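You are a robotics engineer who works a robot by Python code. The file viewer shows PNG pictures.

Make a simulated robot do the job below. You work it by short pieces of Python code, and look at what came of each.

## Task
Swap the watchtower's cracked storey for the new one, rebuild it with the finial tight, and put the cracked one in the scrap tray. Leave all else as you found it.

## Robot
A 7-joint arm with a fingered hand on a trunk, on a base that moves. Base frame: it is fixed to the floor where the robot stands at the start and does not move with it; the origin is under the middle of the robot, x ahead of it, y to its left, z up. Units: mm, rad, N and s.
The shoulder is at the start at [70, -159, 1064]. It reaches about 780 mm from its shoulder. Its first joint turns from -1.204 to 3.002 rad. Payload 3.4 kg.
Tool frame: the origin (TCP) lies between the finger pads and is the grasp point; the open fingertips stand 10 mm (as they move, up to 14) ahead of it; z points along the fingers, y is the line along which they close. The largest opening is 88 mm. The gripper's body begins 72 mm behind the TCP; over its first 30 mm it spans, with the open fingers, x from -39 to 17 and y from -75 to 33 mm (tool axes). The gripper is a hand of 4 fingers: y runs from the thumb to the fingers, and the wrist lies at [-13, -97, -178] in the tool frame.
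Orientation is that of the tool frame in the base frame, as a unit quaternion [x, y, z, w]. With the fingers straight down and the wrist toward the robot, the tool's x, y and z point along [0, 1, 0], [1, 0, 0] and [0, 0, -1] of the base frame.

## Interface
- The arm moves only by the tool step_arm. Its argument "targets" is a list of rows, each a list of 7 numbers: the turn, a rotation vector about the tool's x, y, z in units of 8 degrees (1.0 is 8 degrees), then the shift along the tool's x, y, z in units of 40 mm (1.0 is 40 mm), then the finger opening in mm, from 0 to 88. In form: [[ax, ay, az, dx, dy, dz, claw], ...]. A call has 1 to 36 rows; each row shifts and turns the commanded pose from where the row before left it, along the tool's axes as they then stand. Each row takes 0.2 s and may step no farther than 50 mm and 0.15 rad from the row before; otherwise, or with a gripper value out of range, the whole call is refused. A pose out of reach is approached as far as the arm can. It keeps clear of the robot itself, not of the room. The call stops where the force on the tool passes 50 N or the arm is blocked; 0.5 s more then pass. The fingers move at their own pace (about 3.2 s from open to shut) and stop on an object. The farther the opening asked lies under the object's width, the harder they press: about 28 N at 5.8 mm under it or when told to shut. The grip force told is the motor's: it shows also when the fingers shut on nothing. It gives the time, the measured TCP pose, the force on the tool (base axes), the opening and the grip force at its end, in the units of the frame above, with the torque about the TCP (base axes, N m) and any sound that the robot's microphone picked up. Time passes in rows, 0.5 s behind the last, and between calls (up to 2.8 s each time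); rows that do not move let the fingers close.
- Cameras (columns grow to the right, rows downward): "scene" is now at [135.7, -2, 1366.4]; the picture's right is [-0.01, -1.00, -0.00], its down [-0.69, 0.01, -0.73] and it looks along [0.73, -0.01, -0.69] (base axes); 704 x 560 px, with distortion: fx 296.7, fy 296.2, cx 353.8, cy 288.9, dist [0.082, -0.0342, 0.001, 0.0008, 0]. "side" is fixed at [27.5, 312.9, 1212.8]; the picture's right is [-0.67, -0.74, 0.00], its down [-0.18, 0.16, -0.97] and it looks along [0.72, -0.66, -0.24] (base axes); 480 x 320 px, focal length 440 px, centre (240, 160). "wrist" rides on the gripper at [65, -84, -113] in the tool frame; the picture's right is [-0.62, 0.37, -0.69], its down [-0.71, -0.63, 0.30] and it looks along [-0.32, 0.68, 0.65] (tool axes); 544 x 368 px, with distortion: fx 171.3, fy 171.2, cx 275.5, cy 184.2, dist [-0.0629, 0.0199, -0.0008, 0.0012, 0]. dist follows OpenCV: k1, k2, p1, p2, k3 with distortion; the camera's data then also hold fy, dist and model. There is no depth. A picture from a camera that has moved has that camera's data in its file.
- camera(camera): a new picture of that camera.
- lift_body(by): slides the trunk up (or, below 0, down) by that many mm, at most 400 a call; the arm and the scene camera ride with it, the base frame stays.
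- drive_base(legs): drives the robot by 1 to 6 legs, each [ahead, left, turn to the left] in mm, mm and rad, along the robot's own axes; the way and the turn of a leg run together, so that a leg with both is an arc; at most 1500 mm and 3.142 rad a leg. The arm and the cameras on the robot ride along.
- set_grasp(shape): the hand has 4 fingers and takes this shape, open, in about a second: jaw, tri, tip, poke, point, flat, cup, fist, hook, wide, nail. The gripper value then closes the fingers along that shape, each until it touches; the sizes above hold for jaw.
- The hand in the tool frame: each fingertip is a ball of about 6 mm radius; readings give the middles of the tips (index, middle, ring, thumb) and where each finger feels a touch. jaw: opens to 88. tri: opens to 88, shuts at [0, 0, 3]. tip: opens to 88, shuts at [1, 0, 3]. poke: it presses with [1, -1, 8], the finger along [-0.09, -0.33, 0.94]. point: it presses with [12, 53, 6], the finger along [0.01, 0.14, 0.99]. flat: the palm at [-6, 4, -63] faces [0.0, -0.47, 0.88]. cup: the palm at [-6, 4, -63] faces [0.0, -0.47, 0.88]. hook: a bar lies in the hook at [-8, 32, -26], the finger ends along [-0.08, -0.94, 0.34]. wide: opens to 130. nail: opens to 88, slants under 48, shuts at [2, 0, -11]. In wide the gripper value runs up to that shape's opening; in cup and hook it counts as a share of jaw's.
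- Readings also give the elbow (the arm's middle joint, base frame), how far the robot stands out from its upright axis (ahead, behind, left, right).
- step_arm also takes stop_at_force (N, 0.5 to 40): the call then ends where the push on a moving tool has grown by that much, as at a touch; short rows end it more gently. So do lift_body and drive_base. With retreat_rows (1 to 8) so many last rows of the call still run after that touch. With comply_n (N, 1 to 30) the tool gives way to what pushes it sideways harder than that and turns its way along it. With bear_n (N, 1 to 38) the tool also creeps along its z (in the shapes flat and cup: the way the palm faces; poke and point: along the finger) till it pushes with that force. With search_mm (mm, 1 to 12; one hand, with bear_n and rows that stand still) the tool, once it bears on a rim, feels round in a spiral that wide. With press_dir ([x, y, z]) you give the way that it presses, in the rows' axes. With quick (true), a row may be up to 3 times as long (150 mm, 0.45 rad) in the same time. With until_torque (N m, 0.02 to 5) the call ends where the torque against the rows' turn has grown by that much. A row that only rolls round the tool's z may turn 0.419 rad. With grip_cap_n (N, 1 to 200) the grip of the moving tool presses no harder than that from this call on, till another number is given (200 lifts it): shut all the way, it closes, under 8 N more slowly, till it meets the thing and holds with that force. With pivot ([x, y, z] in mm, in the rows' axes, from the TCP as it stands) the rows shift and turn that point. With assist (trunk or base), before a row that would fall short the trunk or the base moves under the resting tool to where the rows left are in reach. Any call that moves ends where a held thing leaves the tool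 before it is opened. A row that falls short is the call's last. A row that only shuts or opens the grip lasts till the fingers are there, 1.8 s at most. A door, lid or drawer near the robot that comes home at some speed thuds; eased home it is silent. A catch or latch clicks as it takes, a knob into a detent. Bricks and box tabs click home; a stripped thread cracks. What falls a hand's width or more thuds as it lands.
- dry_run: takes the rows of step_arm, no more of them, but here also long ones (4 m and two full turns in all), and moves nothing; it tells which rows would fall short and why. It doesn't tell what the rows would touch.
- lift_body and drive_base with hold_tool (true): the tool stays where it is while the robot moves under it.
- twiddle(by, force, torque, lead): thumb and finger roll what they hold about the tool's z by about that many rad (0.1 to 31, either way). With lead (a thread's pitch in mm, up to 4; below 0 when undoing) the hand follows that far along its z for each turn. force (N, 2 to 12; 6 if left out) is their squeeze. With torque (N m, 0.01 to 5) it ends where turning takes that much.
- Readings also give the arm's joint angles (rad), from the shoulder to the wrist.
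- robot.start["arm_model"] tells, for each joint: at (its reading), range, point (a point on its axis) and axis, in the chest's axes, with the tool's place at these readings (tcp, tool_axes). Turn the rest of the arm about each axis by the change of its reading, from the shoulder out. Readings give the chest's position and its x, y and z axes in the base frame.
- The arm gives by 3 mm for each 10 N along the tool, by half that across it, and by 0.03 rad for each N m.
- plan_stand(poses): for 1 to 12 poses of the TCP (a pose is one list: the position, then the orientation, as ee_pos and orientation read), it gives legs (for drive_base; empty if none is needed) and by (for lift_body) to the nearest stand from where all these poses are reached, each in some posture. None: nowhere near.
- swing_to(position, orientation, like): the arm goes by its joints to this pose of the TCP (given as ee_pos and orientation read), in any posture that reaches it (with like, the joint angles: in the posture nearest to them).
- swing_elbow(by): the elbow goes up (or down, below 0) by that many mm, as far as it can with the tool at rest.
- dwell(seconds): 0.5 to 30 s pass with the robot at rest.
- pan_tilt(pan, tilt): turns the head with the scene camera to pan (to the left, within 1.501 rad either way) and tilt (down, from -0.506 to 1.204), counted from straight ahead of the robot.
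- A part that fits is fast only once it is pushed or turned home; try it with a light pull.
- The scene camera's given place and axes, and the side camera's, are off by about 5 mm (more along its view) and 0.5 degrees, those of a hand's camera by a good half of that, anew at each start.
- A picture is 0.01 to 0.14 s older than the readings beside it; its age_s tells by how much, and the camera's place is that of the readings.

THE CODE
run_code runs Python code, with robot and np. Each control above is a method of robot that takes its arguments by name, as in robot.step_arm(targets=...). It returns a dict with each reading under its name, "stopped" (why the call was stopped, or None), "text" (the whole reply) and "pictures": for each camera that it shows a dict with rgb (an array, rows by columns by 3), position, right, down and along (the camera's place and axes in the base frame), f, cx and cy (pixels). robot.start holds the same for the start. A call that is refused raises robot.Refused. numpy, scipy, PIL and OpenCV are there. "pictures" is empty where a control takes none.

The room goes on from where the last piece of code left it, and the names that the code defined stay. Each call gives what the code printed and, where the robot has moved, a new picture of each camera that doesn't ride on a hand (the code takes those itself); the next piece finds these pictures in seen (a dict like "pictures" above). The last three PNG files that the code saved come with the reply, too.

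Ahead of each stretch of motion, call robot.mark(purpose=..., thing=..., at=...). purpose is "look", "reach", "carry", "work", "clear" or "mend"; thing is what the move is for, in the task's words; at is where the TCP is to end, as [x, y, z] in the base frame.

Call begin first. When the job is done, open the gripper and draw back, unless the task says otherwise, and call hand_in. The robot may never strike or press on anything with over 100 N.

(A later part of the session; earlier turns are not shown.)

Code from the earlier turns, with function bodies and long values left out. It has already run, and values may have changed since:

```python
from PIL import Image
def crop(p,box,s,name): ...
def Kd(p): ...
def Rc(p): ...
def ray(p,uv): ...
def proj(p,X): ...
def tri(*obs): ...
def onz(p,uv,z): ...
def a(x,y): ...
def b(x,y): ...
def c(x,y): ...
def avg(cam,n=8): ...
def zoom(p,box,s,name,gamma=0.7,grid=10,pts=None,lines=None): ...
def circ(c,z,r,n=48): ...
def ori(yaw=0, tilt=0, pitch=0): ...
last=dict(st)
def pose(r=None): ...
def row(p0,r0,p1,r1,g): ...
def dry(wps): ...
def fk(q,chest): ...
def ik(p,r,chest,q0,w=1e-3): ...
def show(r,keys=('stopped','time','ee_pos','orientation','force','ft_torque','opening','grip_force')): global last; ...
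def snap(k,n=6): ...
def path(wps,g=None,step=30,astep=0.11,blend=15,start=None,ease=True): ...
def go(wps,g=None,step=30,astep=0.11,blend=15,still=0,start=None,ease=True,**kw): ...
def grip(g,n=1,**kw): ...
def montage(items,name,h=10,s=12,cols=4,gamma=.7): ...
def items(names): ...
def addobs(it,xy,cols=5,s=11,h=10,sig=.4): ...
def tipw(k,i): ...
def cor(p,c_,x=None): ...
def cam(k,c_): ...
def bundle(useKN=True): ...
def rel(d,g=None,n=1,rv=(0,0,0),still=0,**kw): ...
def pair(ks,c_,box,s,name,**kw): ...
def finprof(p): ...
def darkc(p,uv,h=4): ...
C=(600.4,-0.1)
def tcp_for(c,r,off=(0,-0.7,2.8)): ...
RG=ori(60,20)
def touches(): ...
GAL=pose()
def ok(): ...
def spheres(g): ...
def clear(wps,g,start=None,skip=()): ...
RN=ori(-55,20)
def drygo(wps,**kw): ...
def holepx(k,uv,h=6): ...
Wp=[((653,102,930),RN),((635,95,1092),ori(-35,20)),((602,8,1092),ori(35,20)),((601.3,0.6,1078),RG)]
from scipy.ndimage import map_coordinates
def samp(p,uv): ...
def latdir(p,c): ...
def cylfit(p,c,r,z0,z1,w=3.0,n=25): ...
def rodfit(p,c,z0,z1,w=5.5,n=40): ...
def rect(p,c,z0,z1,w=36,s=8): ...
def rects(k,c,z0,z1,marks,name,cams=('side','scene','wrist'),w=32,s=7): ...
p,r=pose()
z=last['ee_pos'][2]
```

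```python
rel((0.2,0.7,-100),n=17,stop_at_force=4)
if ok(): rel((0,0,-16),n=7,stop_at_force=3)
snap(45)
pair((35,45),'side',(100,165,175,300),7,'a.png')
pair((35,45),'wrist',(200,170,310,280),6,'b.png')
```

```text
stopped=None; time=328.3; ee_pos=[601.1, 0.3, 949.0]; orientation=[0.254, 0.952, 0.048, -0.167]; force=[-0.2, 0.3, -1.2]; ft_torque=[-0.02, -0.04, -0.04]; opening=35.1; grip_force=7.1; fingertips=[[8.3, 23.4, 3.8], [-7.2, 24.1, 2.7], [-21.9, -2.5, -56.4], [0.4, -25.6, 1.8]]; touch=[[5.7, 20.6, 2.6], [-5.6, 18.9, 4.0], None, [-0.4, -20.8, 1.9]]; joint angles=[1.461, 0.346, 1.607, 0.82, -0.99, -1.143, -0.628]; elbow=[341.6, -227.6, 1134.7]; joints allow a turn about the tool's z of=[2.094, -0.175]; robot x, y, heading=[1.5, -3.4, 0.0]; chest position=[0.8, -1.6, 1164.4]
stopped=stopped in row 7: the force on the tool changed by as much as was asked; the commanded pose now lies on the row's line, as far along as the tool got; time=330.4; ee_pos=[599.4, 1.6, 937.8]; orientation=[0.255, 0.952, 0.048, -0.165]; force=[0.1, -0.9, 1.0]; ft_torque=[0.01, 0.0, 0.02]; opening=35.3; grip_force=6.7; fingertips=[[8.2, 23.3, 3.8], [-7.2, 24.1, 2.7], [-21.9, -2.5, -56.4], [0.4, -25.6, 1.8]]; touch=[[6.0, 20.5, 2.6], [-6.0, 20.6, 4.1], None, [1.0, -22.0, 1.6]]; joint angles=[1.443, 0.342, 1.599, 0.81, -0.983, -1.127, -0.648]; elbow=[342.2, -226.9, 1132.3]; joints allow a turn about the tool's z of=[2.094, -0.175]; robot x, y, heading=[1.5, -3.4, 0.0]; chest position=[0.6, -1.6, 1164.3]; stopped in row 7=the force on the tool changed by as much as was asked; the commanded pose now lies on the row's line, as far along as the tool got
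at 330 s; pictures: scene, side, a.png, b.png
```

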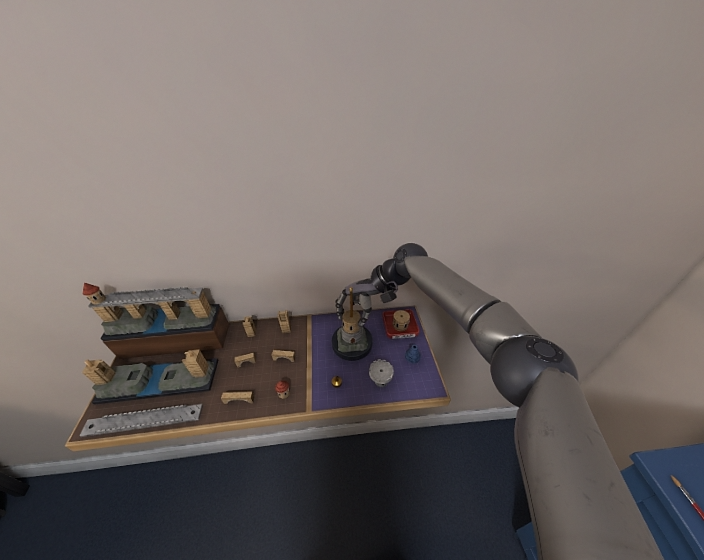

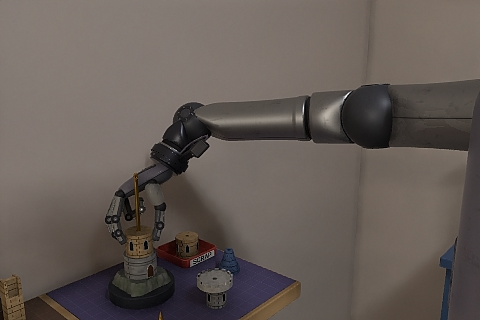

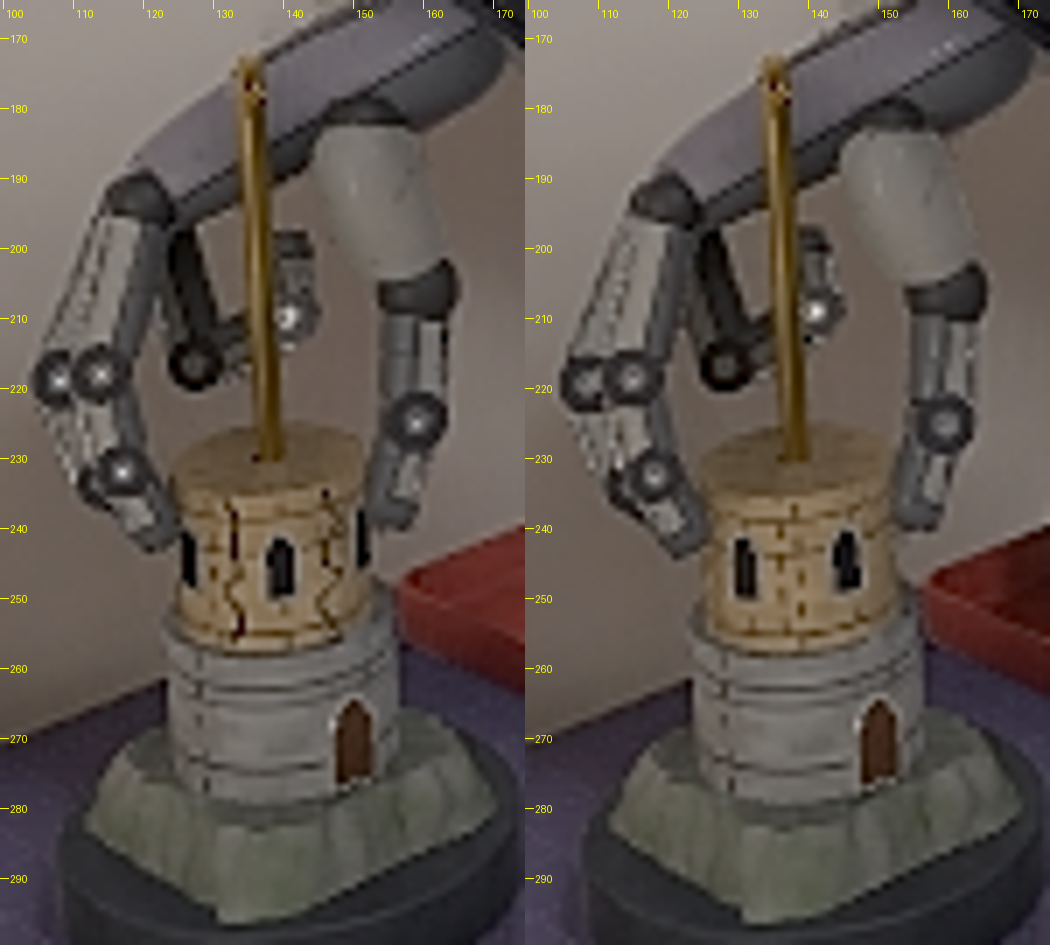

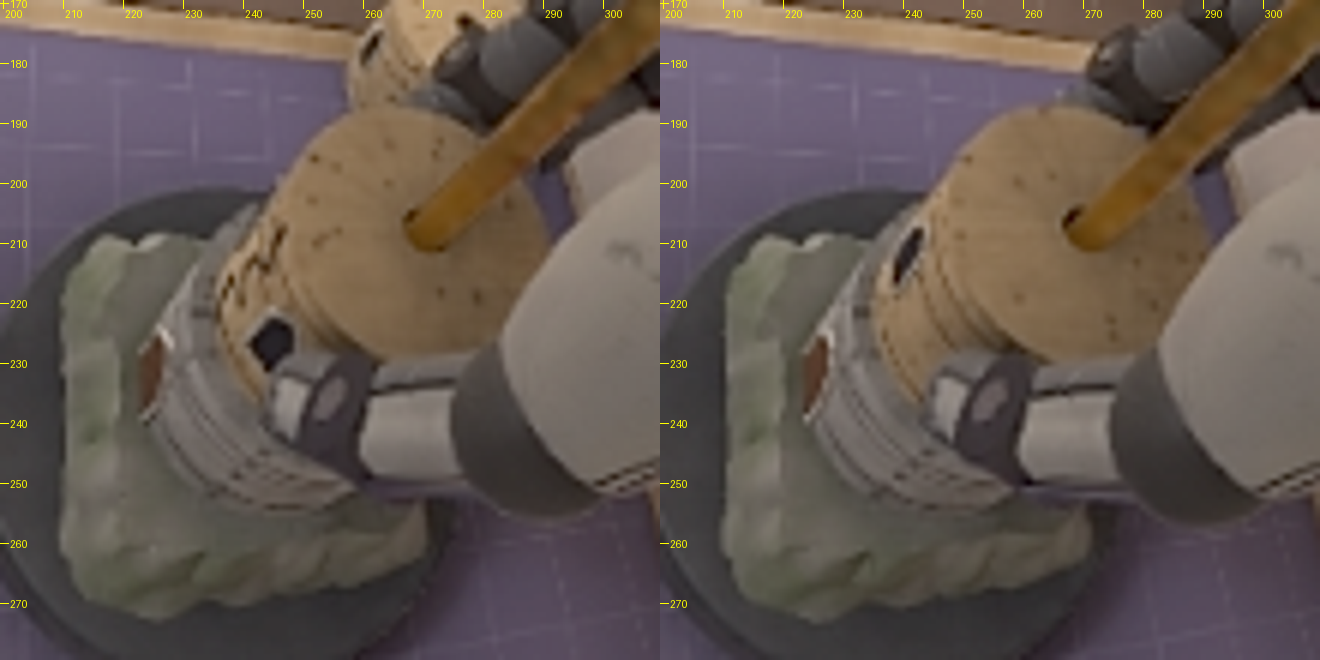

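```python
robot.mark(purpose='clear',thing='new storey',at=[602,0,1062])
grip(60)
G2=GAL[0]+(0,0,0.6)
robot.mark(purpose='reach',thing='watchtower gallery',at=[float(x) for x in G2])
Wp=[((602,0,1068),RG),((540,-38,1068),RG),((G2[0],G2[1],1010),RG),(G2+(0,0,24),RG)]
print(clear(Wp,68,skip=('gal',)))
go(Wp,g=70,blend=12,step=28)
go([(G2,RG)],step=8)
snap(46)
pair((32,46),'side',(180,240,255,320),8,'a.png')
pair((32,46),'wrist',(215,170,310,270),7,'b.png')
```

```text
stopped=None; time=331.8; ee_pos=[599.3, 1.6, 937.6]; orientation=[0.255, 0.951, 0.047, -0.165]; force=[0.6, 0.0, 0.0]; mean force=[0.18, -0.04, 0.33]; ft_torque=[0.01, -0.01, -0.02]; opening=60.3; grip_force=0.1; fingertips=[[7.3, 35.6, 4.0], [-6.6, 36.3, 3.5], [-20.9, -5.7, -46.8], [0.4, -35.9, 2.9]]; joint angles=[1.443, 0.342, 1.599, 0.81, -0.983, -1.127, -0.646]; elbow=[342.2, -226.9, 1132.3]; joints allow a turn about the tool's z of=[2.094, -0.175]; robot x, y, heading=[1.5, -3.4, 0.0]; chest position=[0.6, -1.6, 1164.4]
{'wall': (47.5, 1), 'rod': (8.2, 0), 'base': (33.9, 3), 'drum': (17.8, 0), 'pier': (114.9, 0), 'roof': (61.9, 3), 'fin': (57.1, 3)}
stopped=None; time=335.4; ee_pos=[498.5, -67.1, 907.2]; orientation=[0.254, 0.951, 0.046, -0.17]; force=[0.4, -0.2, -0.5]; ft_torque=[0.01, 0.02, 0.01]; opening=70.4; grip_force=0.1; fingertips=[[6.8, 40.3, 3.9], [-6.7, 41.2, 3.0], [-20.9, -5.7, -46.8], [-0.1, -40.8, 2.6]]; joint angles=[1.4, 0.84, 1.517, 1.52, -1.052, -0.929, -0.501]; elbow=[276.1, -346.9, 1129.2]; joints allow a turn about the tool's z of=[3.316, -1.396]; robot x, y, heading=[1.5, -3.4, 0.0]; chest position=[0.3, -2.1, 1164.0]
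stopped=None; time=336.7; ee_pos=[497.0, -64.3, 884.6]; orientation=[0.254, 0.952, 0.045, -0.167]; force=[0.1, 0.0, 0.1]; ft_torque=[0.0, 0.02, -0.02]; opening=70.4; grip_force=0.0; fingertips=[[6.8, 40.3, 3.9], [-6.7, 41.2, 3.0], [-20.9, -5.7, -46.8], [-0.1, -40.8, 2.6]]; joint angles=[1.368, 0.822, 1.492, 1.503, -1.063, -0.883, -0.527]; elbow=[276.8, -343.5, 1121.2]; joints allow a turn about the tool's z of=[3.316, -1.396]; robot x, y, heading=[1.5, -3.4, 0.0]; chest position=[1.5, -1.8, 1164.1]
at 337 s; pictures: scene, side, a.png, b.png
```

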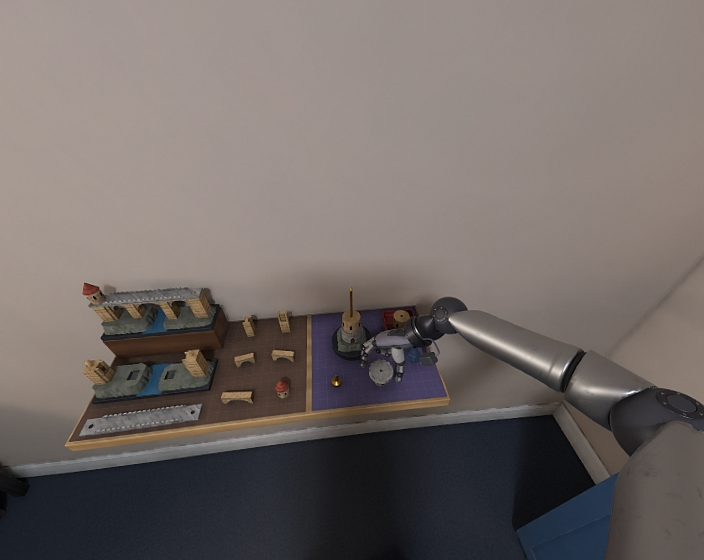

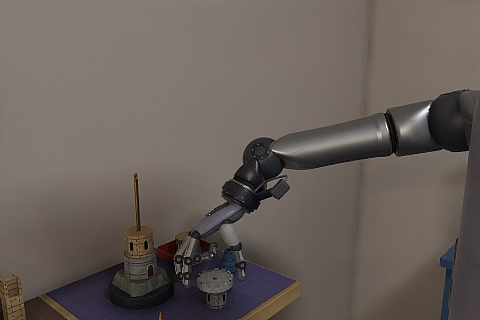

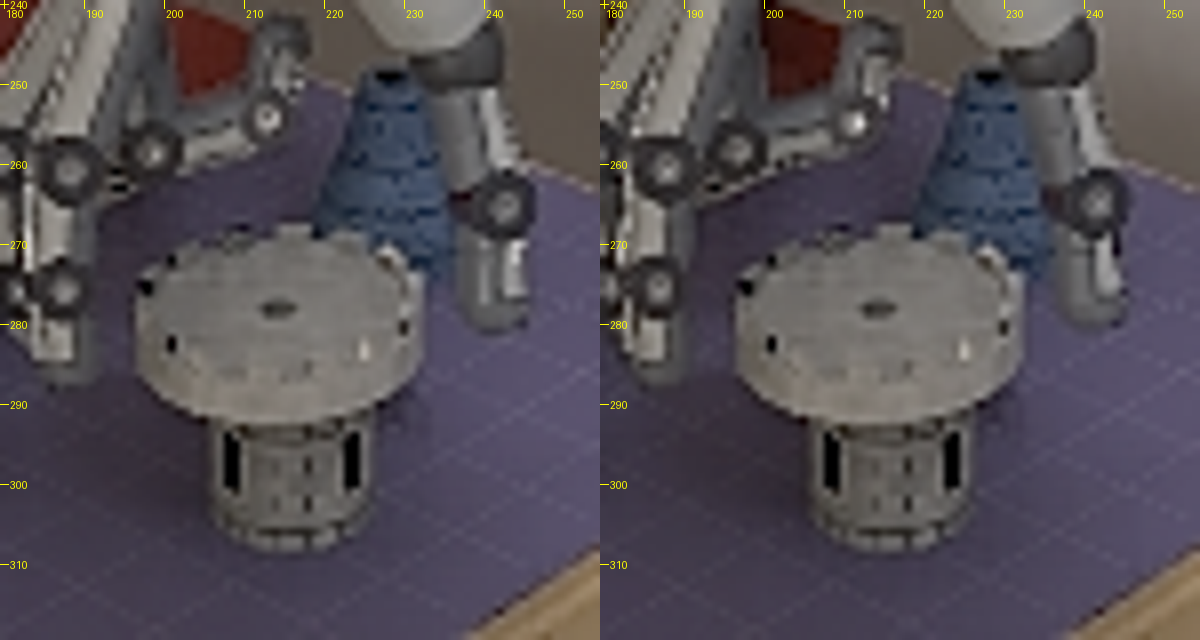

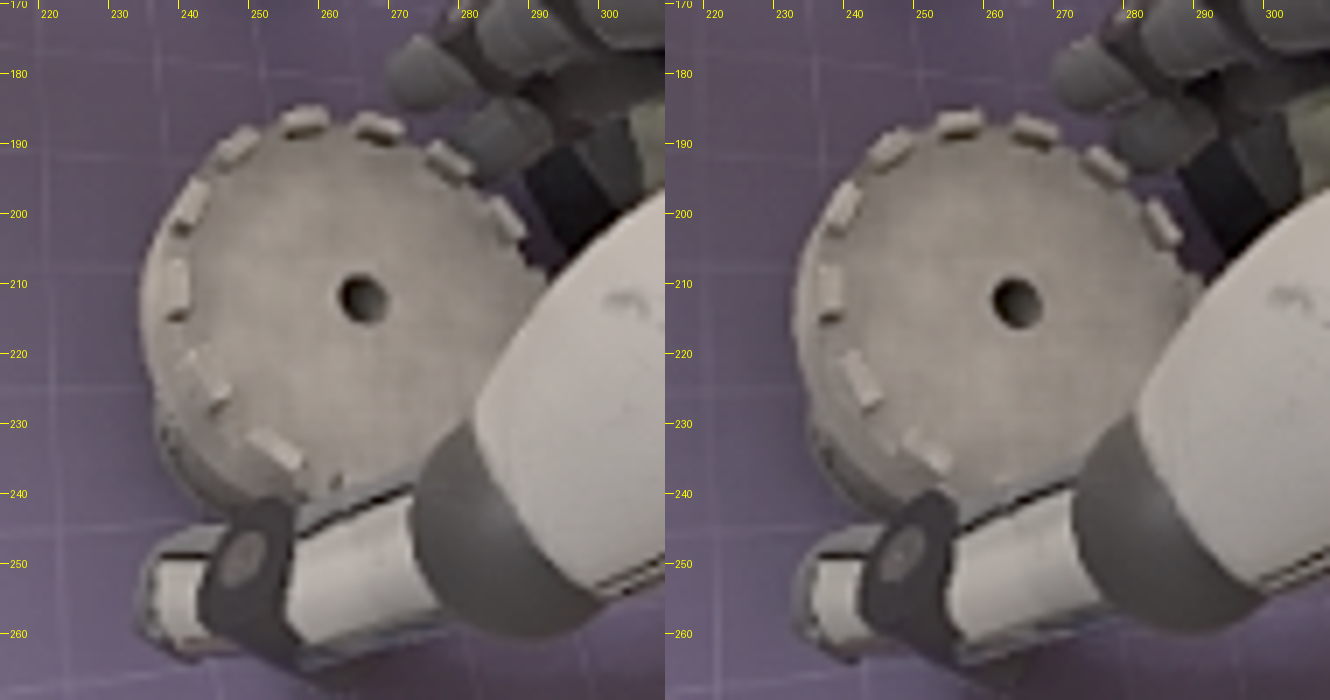

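```python
rel((-0.3,-0.3,-0.8),g=40,n=1,still=9,grip_cap_n=7)
snap(47);print(touches())
assert ok()
robot.mark(purpose='carry',thing='watchtower gallery',at=[601.3,0.5,959])
p,r=pose()
go([((p[0],p[1],1010),RG),((545,-35,1072),RG),((601.2,0.5,1072),RG),((601.2,0.5,1061),RG)],blend=10,step=28)
snap(48)
z=last['ee_pos'][2]
rects(48,C,960,1090,[(27,z-6,z+2),(2.5,960,1040),(0,1040,1090)],'a.png')
pair((30,48),'wrist',(200,170,310,280),6,'b.png')
```

```text
stopped=None; time=339.4; ee_pos=[497.4, -64.1, 883.0]; orientation=[0.254, 0.952, 0.045, -0.167]; force=[0.4, 0.5, 0.2]; mean force=[-0.06, -0.08, 0.09]; ft_torque=[-0.02, -0.02, -0.01]; opening=48.7; grip_force=7.0; fingertips=[[7.3, 30.2, 4.0], [-7.1, 29.6, 3.5], [-21.0, -4.0, -55.2], [0.4, -30.9, 2.7]]; touch=[[6.9, 25.3, 4.0], [-6.1, 26.3, 3.7], None, [0.0, -26.6, 2.7]]; joint angles=[1.367, 0.822, 1.491, 1.504, -1.063, -0.88, -0.527]; elbow=[274.1, -345.1, 1118.3]; joints allow a turn about the tool's z of=[3.316, -1.396]; robot x, y, heading=[1.5, -3.4, 0.0]; chest position=[1.5, -1.8, 1164.1]
[[503.2  -38.25 881.61]
 [514.39 -43.52 877.47]
 [483.35 -86.7  880.44]]
stopped=None; time=342.3; ee_pos=[601.5, 1.0, 1058.2]; orientation=[0.255, 0.951, 0.042, -0.169]; force=[-0.4, -0.6, -1.2]; ft_torque=[-0.04, -0.05, -0.01]; opening=48.7; grip_force=6.9; fingertips=[[7.3, 30.2, 4.0], [-7.1, 29.6, 3.5], [-21.0, -4.0, -55.2], [0.4, -30.9, 2.7]]; touch=[[7.0, 26.2, 4.4], [-5.9, 26.2, 4.2], None, [-0.1, -27.6, 3.2]]; joint angles=[1.656, 0.328, 1.62, 0.789, -0.949, -1.307, -0.515]; elbow=[344.1, -222.7, 1192.1]; joints allow a turn about the tool's z of=[1.92, -0.175]; robot x, y, heading=[1.5, -3.4, 0.0]; chest position=[1.3, -0.1, 1165.2]
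at 342 s; pictures: scene, side, a.png, b.png
```

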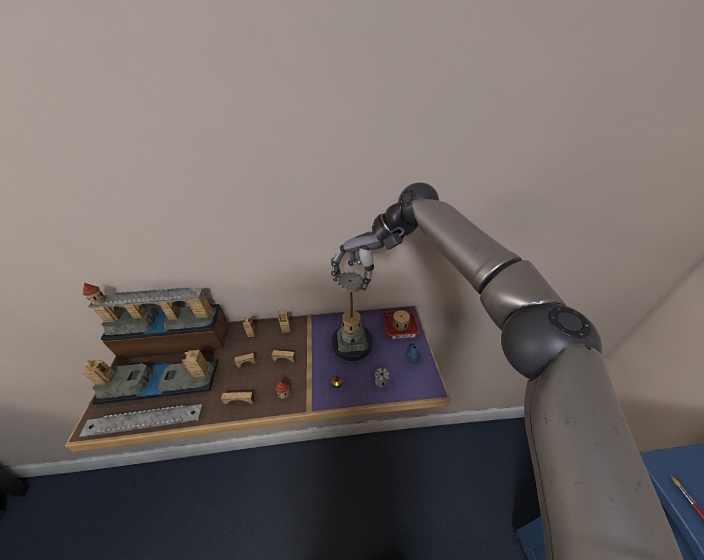

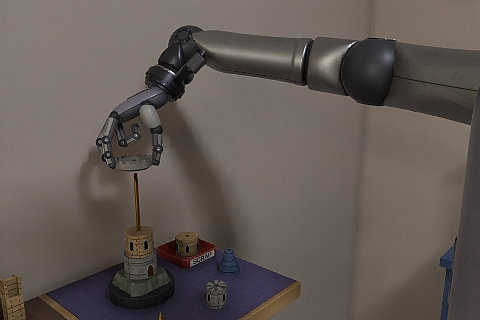

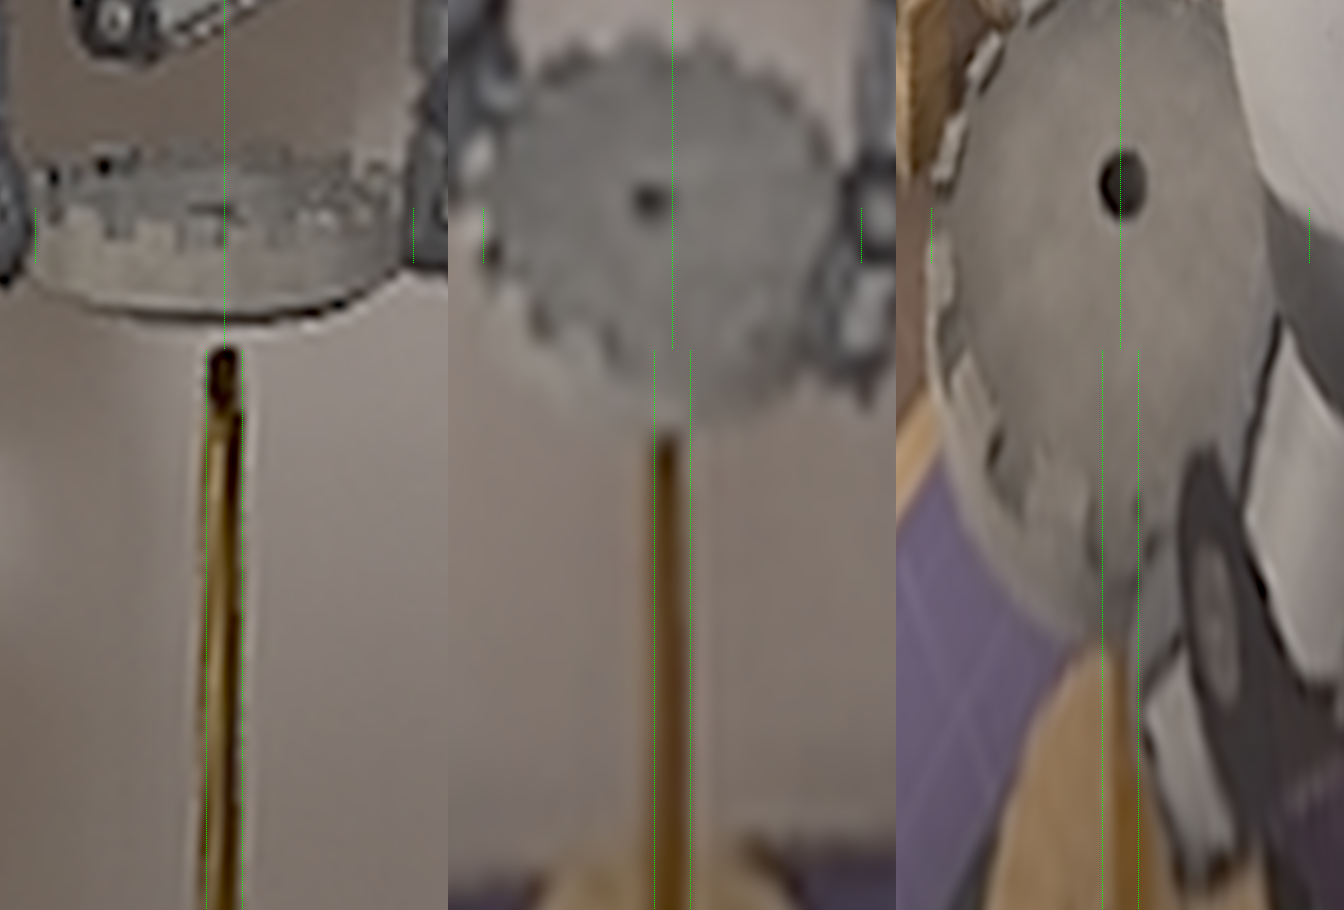

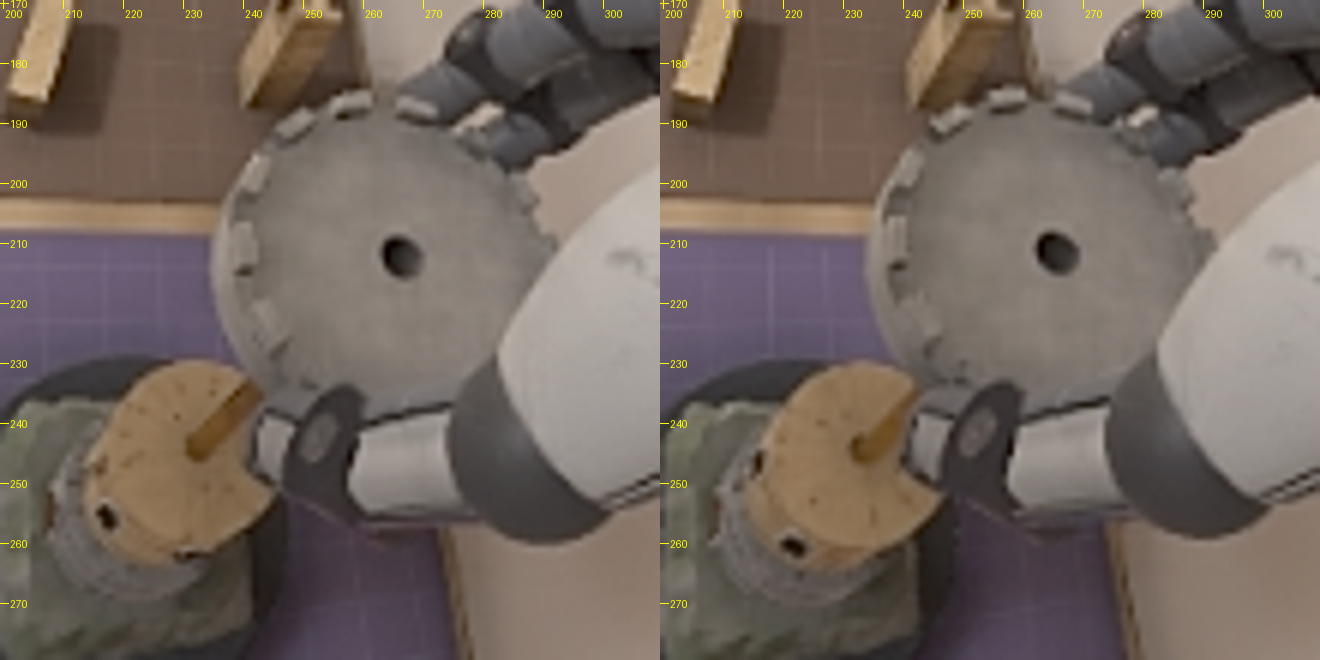

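```python
p,r=pose()
go([(p+(-0.5,-1.1,-2.5),r),(p+(-0.5,-1.1,-25),r)],step=2.6,blend=0,ease=False,stop_at_force=2.5)
snap(49)
z=last['ee_pos'][2]
rects(49,C,960,1070,[(27,z-6,z+2),(2.5,960,1020)],'a.png')
```

```text
stopped=None; time=344.7; ee_pos=[602.2, 0.7, 1035.0]; orientation=[0.255, 0.951, 0.042, -0.17]; force=[-0.5, 0.1, 0.1]; ft_torque=[-0.04, 0.01, 0.02]; opening=48.7; grip_force=6.8; fingertips=[[7.3, 30.2, 4.0], [-7.1, 29.6, 3.5], [-21.0, -4.0, -55.2], [0.4, -30.9, 2.7]]; touch=[[7.1, 26.0, 4.1], [-5.7, 25.9, 4.3], None, [0.4, -27.2, 2.7]]; joint angles=[1.621, 0.346, 1.602, 0.817, -0.948, -1.264, -0.534]; elbow=[342.3, -224.8, 1180.3]; joints allow a turn about the tool's z of=[2.094, -0.175]; robot x, y, heading=[1.5, -3.4, 0.0]; chest position=[1.3, -0.1, 1165.2]
at 345 s; pictures: scene, side, a.png
```

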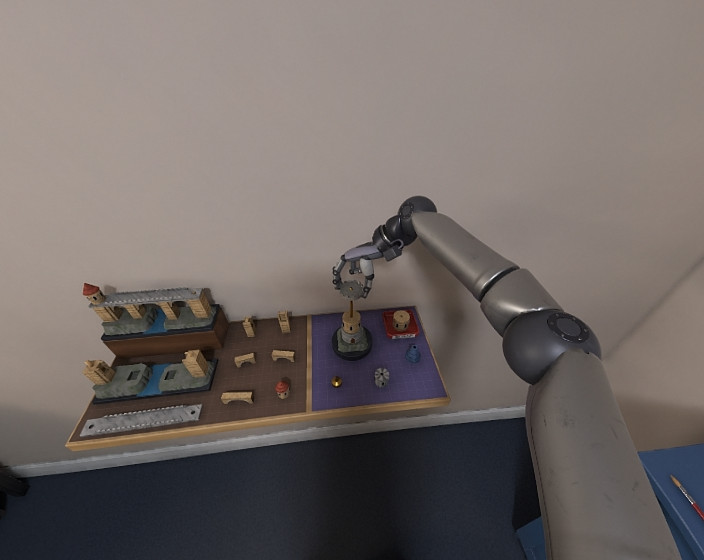

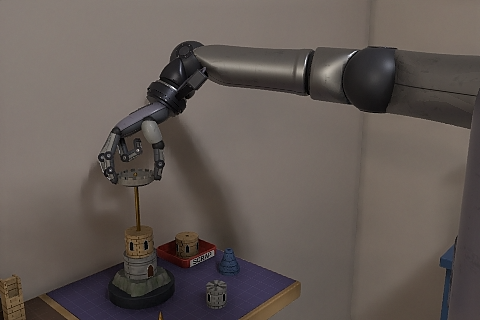

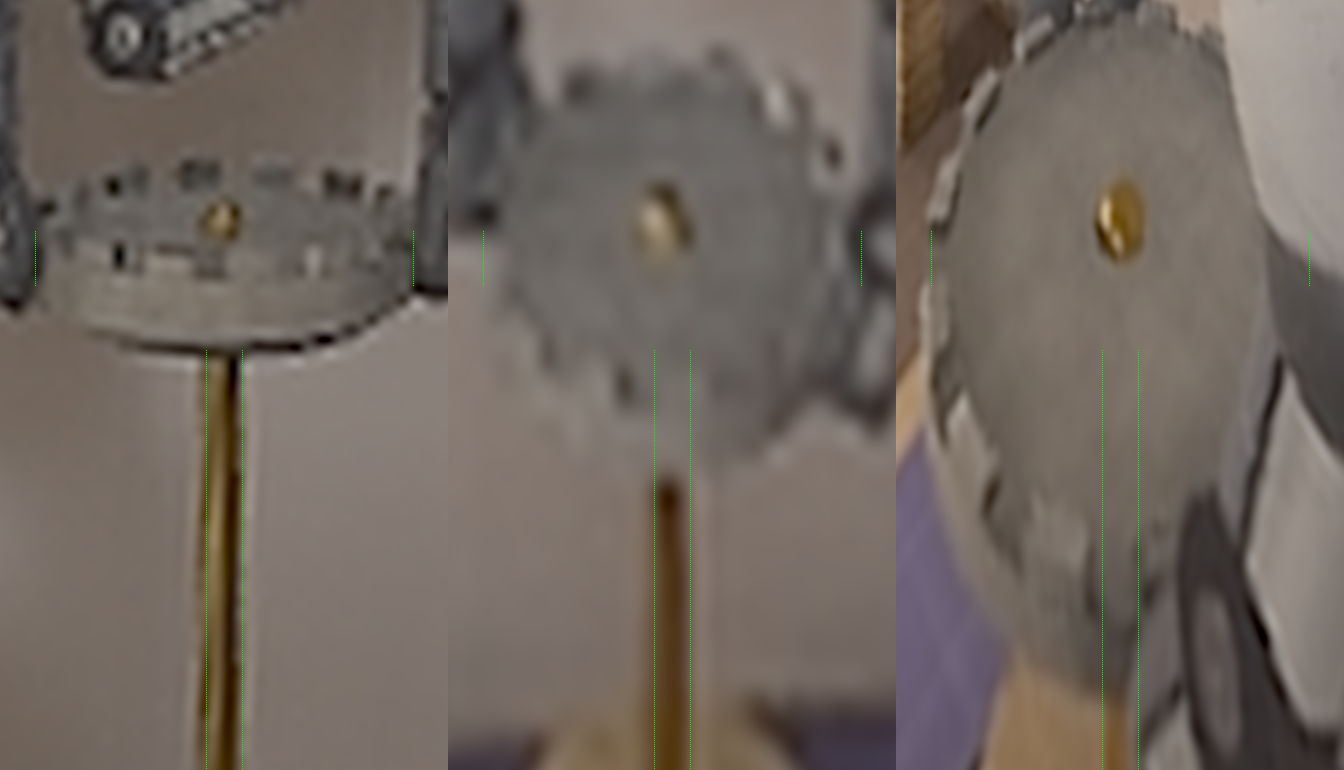

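```python
rel((-0.3,0,-67),n=12,stop_at_force=3.5)
if ok(): rel((0,0,-15),n=7,stop_at_force=2.5)
snap(50)
pair((28,50),'side',(100,165,175,300),7,'a.png')
pair((28,50),'wrist',(200,170,310,280),6,'b.png')
```

```text
stopped=None; time=347.8; ee_pos=[601.4, -1.1, 968.9]; orientation=[0.255, 0.951, 0.042, -0.17]; force=[1.0, 0.5, -0.6]; ft_torque=[0.02, 0.01, -0.01]; opening=47.5; grip_force=6.6; fingertips=[[7.8, 29.9, 3.0], [-7.1, 29.6, 3.5], [-21.0, -4.0, -55.2], [0.4, -30.9, 2.7]]; touch=[[6.7, 26.1, 3.3], [-5.5, 26.3, 4.6], None, [-0.4, -27.0, 2.6]]; joint angles=[1.517, 0.347, 1.559, 0.819, -0.937, -1.164, -0.613]; elbow=[342.0, -226.9, 1150.3]; joints allow a turn about the tool's z of=[2.094, -0.175]; robot x, y, heading=[1.5, -3.4, 0.0]; chest position=[1.5, -0.0, 1165.2]
stopped=stopped in row 7: the force on the tool changed by as much as was asked; the commanded pose now lies on the row's line, as far along as the tool got; time=349.8; ee_pos=[600.8, -0.6, 958.3]; orientation=[0.254, 0.951, 0.043, -0.17]; force=[0.5, -0.1, 1.0]; ft_torque=[-0.02, 0.0, -0.01]; opening=47.4; grip_force=6.5; fingertips=[[7.8, 29.9, 3.0], [-7.1, 29.6, 3.5], [-21.0, -4.0, -55.2], [0.5, -30.3, 3.0]]; touch=[[6.2, 25.7, 3.3], [-5.0, 25.3, 4.6], None, [0.2, -26.9, 2.6]]; joint angles=[1.477, 0.342, 1.611, 0.81, -0.991, -1.168, -0.614]; elbow=[342.2, -226.0, 1143.3]; joints allow a turn about the tool's z of=[2.094, -0.175]; robot x, y, heading=[1.5, -3.4, 0.0]; chest position=[1.1, -0.1, 1165.0]; stopped in row 7=the force on the tool changed by as much as was asked; the commanded pose now lies on the row's line, as far along as the tool got
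at 350 s; pictures: scene, side, a.png, b.png
```

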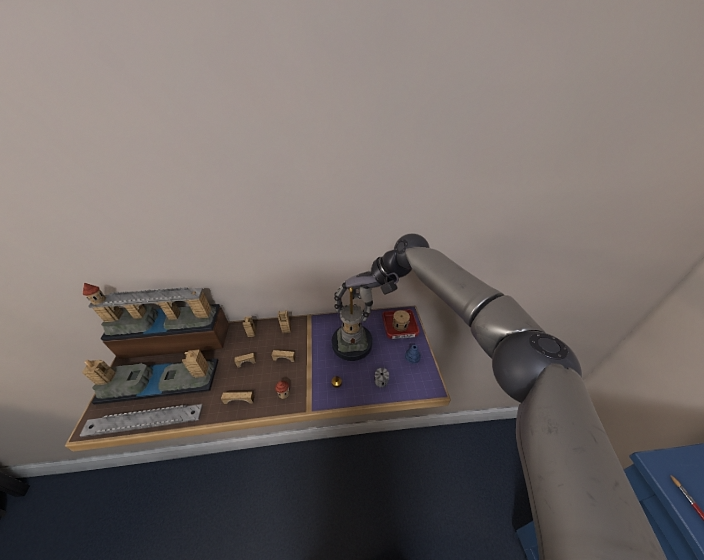

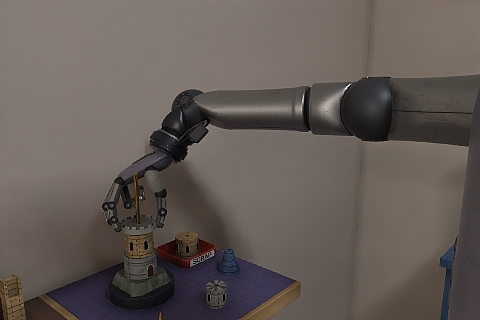

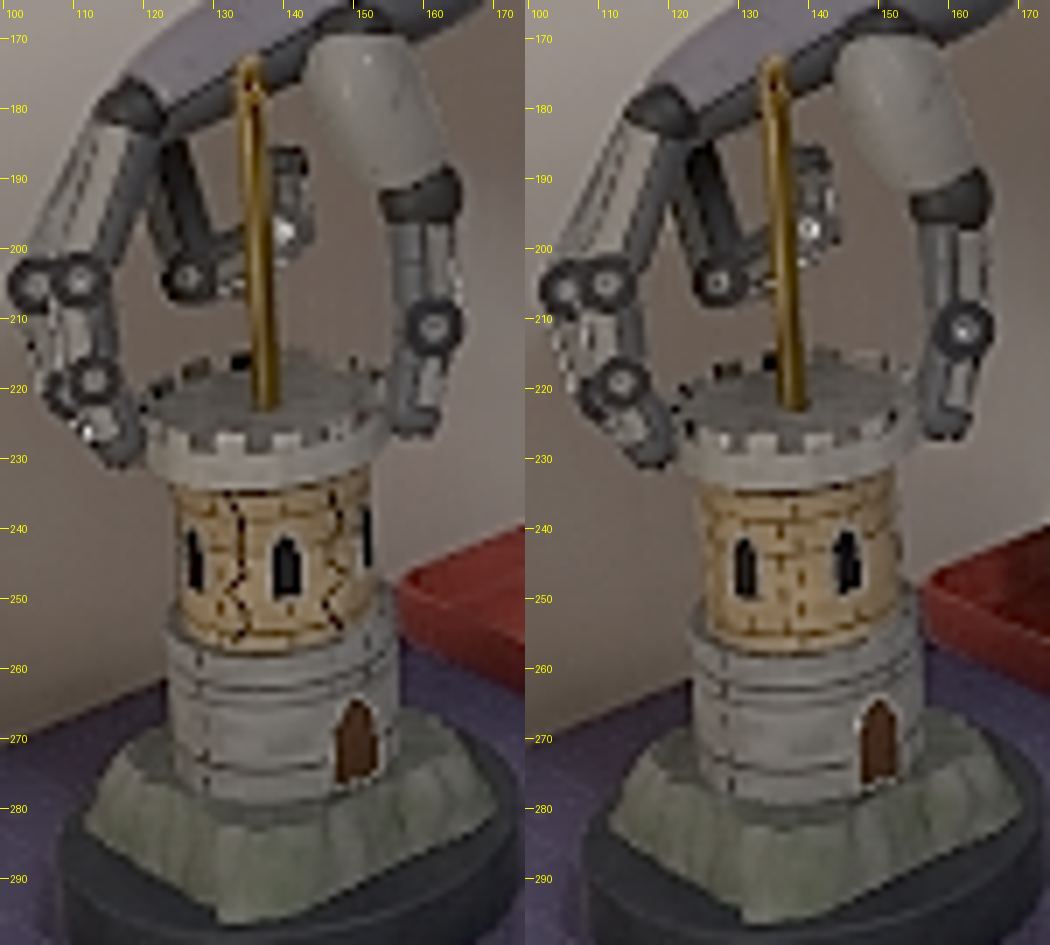

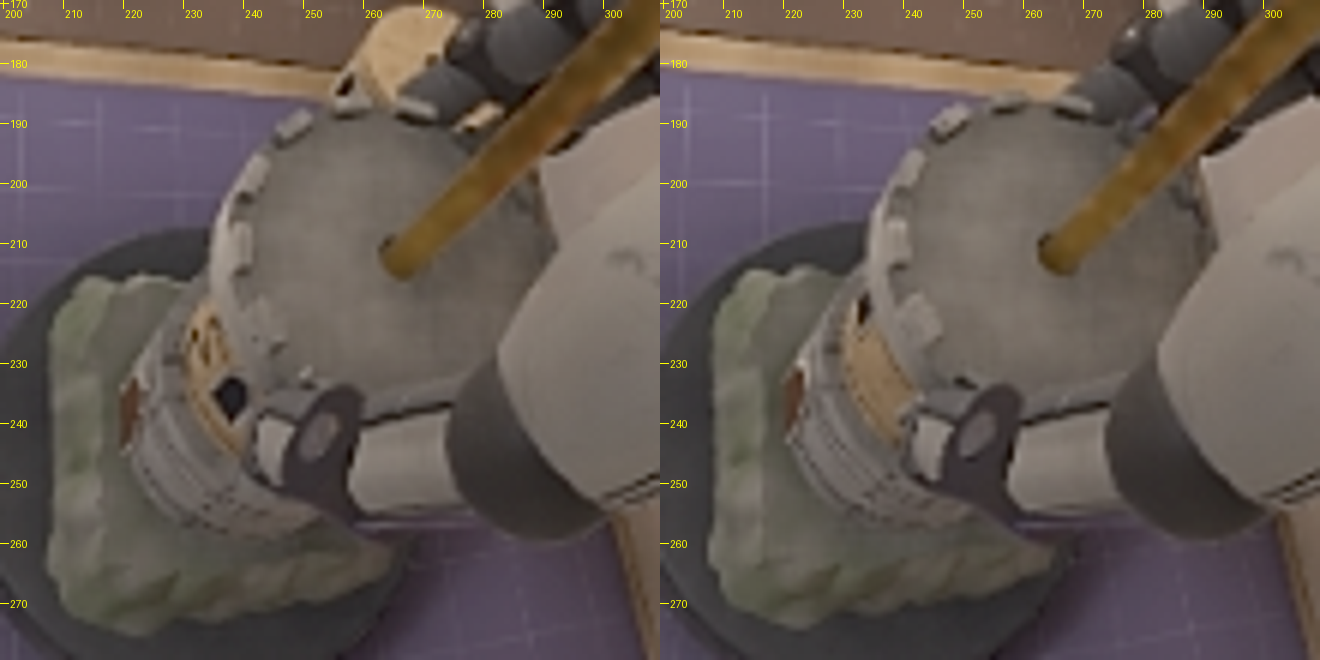

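```python
robot.mark(purpose='clear',thing='watchtower gallery',at=[602,0,1066])
grip(66)
U2=np.array([495.3,-65.4,863.2])
robot.mark(purpose='reach',thing='watchtower upper storey',at=[float(x) for x in U2])
Wp=[((602,0,1068),RG),((540,-38,1068),ori(60,12)),((U2[0],U2[1],1005),ori(60,3)),(U2+(0,0,34),ori(60))]
go(Wp,g=66,blend=12,step=28)
go([(U2,ori(60))],g=46,step=9)
snap(51)
pair((25,51),'side',(180,240,255,320),8,'a.png')
pair((25,51),'wrist',(215,170,310,270),7,'b.png')
```

```text
stopped=None; time=351.2; ee_pos=[600.8, -0.6, 958.0]; orientation=[0.254, 0.951, 0.043, -0.17]; force=[0.3, -0.4, -0.2]; mean force=[-0.03, -0.15, 0.1]; ft_torque=[0.0, -0.02, 0.03]; opening=65.6; grip_force=0.1; fingertips=[[7.1, 38.3, 2.6], [-7.3, 38.6, 2.2], [-20.8, -6.0, -46.6], [0.0, -40.2, 2.7]]; joint angles=[1.477, 0.342, 1.611, 0.81, -0.991, -1.168, -0.614]; elbow=[341.2, -223.0, 1140.9]; joints allow a turn about the tool's z of=[2.094, -0.175]; robot x, y, heading=[1.5, -3.4, 0.0]; chest position=[1.2, -0.0, 1165.1]
stopped=None; time=354.9; ee_pos=[495.8, -64.9, 898.1]; orientation=[0.263, 0.965, 0.0, 0.0]; force=[0.2, -0.1, 0.8]; ft_torque=[-0.01, 0.03, -0.02]; opening=65.6; grip_force=0.0; fingertips=[[6.8, 38.3, 2.0], [-7.3, 38.6, 2.2], [-20.8, -6.0, -46.6], [0.0, -40.2, 2.7]]; joint angles=[1.484, 0.909, 1.384, 1.812, -1.578, -0.698, -0.178]; elbow=[263.4, -363.3, 1149.8]; joints allow a turn about the tool's z of=[2.967, -2.793]; robot x, y, heading=[1.5, -3.4, 0.0]; chest position=[0.6, -1.0, 1168.5]
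stopped=None; time=356.7; ee_pos=[494.9, -65.4, 862.2]; orientation=[0.258, 0.966, 0.002, -0.001]; force=[0.1, -0.1, 0.2]; ft_torque=[0.02, 0.03, -0.02]; opening=46.1; grip_force=0.1; fingertips=[[6.9, 28.6, 2.9], [-7.2, 29.0, 2.7], [-21.0, -6.0, -46.0], [0.7, -30.3, 3.0]]; joint angles=[1.429, 0.883, 1.342, 1.765, -1.597, -0.62, -0.213]; elbow=[268.2, -357.0, 1136.2]; joints allow a turn about the tool's z of=[2.967, -2.793]; robot x, y, heading=[1.5, -3.4, 0.0]; chest position=[0.6, -1.1, 1168.4]
at 357 s; pictures: scene, side, a.png, b.png
```

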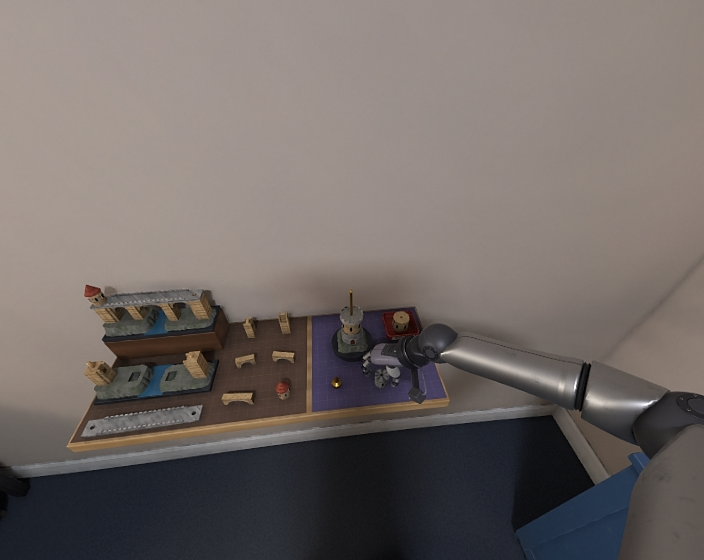

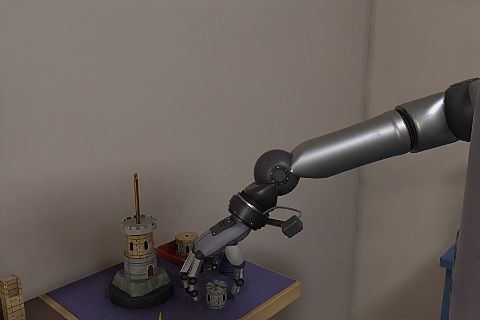

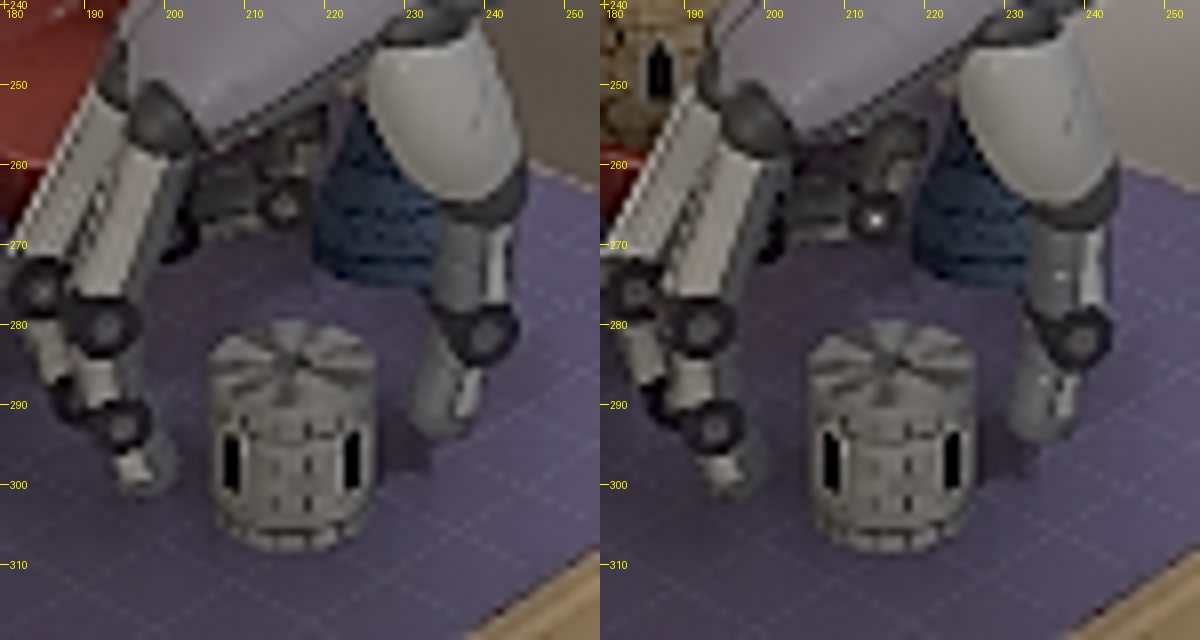

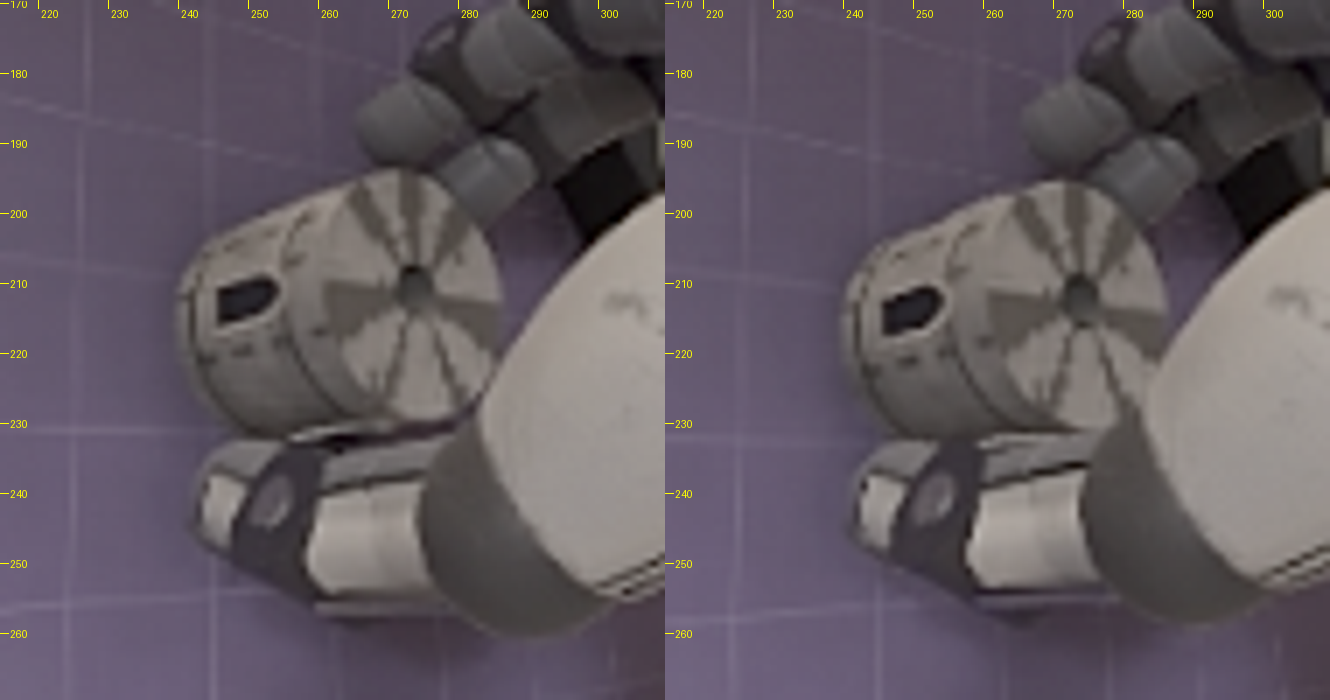

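```python
rel((0.4,-1.1,1.0),g=17,n=1,still=9,grip_cap_n=7)
snap(52);print(touches())
assert ok()
robot.mark(purpose='carry',thing='watchtower upper storey',at=[600.3,0.2,981])
p,r=pose()
go([((p[0],p[1],1010),ori(60)),((545,-35,1082),ori(60)),((600.2,0.2,1082),ori(60)),((600.2,0.2,1073),ori(60))],blend=10,step=28)
snap(53)
z=last['ee_pos'][2]
rects(53,C,960,1100,[(15.8,z-21,z+9),(2.5,960,1040),(0,1040,1100)],'a.png')
pair((23,53),'wrist',(200,170,310,280),6,'b.png')
```

```text
stopped=None; time=358.8; ee_pos=[495.7, -67.6, 862.4]; orientation=[0.258, 0.966, 0.002, -0.001]; force=[0.4, 0.4, 0.3]; mean force=[0.0, 0.06, 0.01]; ft_torque=[0.03, -0.01, -0.02]; opening=25.1; grip_force=6.7; fingertips=[[6.7, 18.7, 2.6], [-7.6, 18.1, 3.6], [-21.0, -5.2, -54.2], [-0.2, -20.6, 3.4]]; touch=[[5.1, 14.1, 3.2], [-6.3, 14.0, 2.9], None, [0.0, -15.5, 2.9]]; joint angles=[1.429, 0.887, 1.342, 1.765, -1.592, -0.621, -0.22]; elbow=[264.4, -356.5, 1135.6]; joints allow a turn about the tool's z of=[2.967, -2.793]; robot x, y, heading=[1.5, -3.4, 0.0]; chest position=[0.6, -1.1, 1168.4]
[[498.31 -52.82 859.26]
 [508.14 -58.59 859.53]
 [487.97 -81.02 859.45]]
stopped=None; time=361.9; ee_pos=[598.9, 2.1, 1073.6]; orientation=[0.259, 0.966, -0.003, 0.002]; force=[0.8, 0.6, -0.2]; ft_torque=[0.03, 0.01, 0.01]; opening=24.8; grip_force=7.3; fingertips=[[6.7, 18.7, 2.6], [-7.6, 18.1, 3.6], [-21.8, -3.8, -54.9], [-0.2, -20.6, 3.4]]; touch=[[5.2, 13.7, 3.6], [-6.7, 13.6, 2.8], None, [-0.9, -15.4, 2.9]]; joint angles=[1.768, 0.476, 1.543, 1.216, -1.232, -1.077, -0.34]; elbow=[327.8, -261.3, 1211.6]; joints allow a turn about the tool's z of=[2.443, -0.698]; robot x, y, heading=[1.5, -3.4, 0.0]; chest position=[1.5, -2.0, 1162.0]
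at 362 s; pictures: scene, side, a.png, b.png
```

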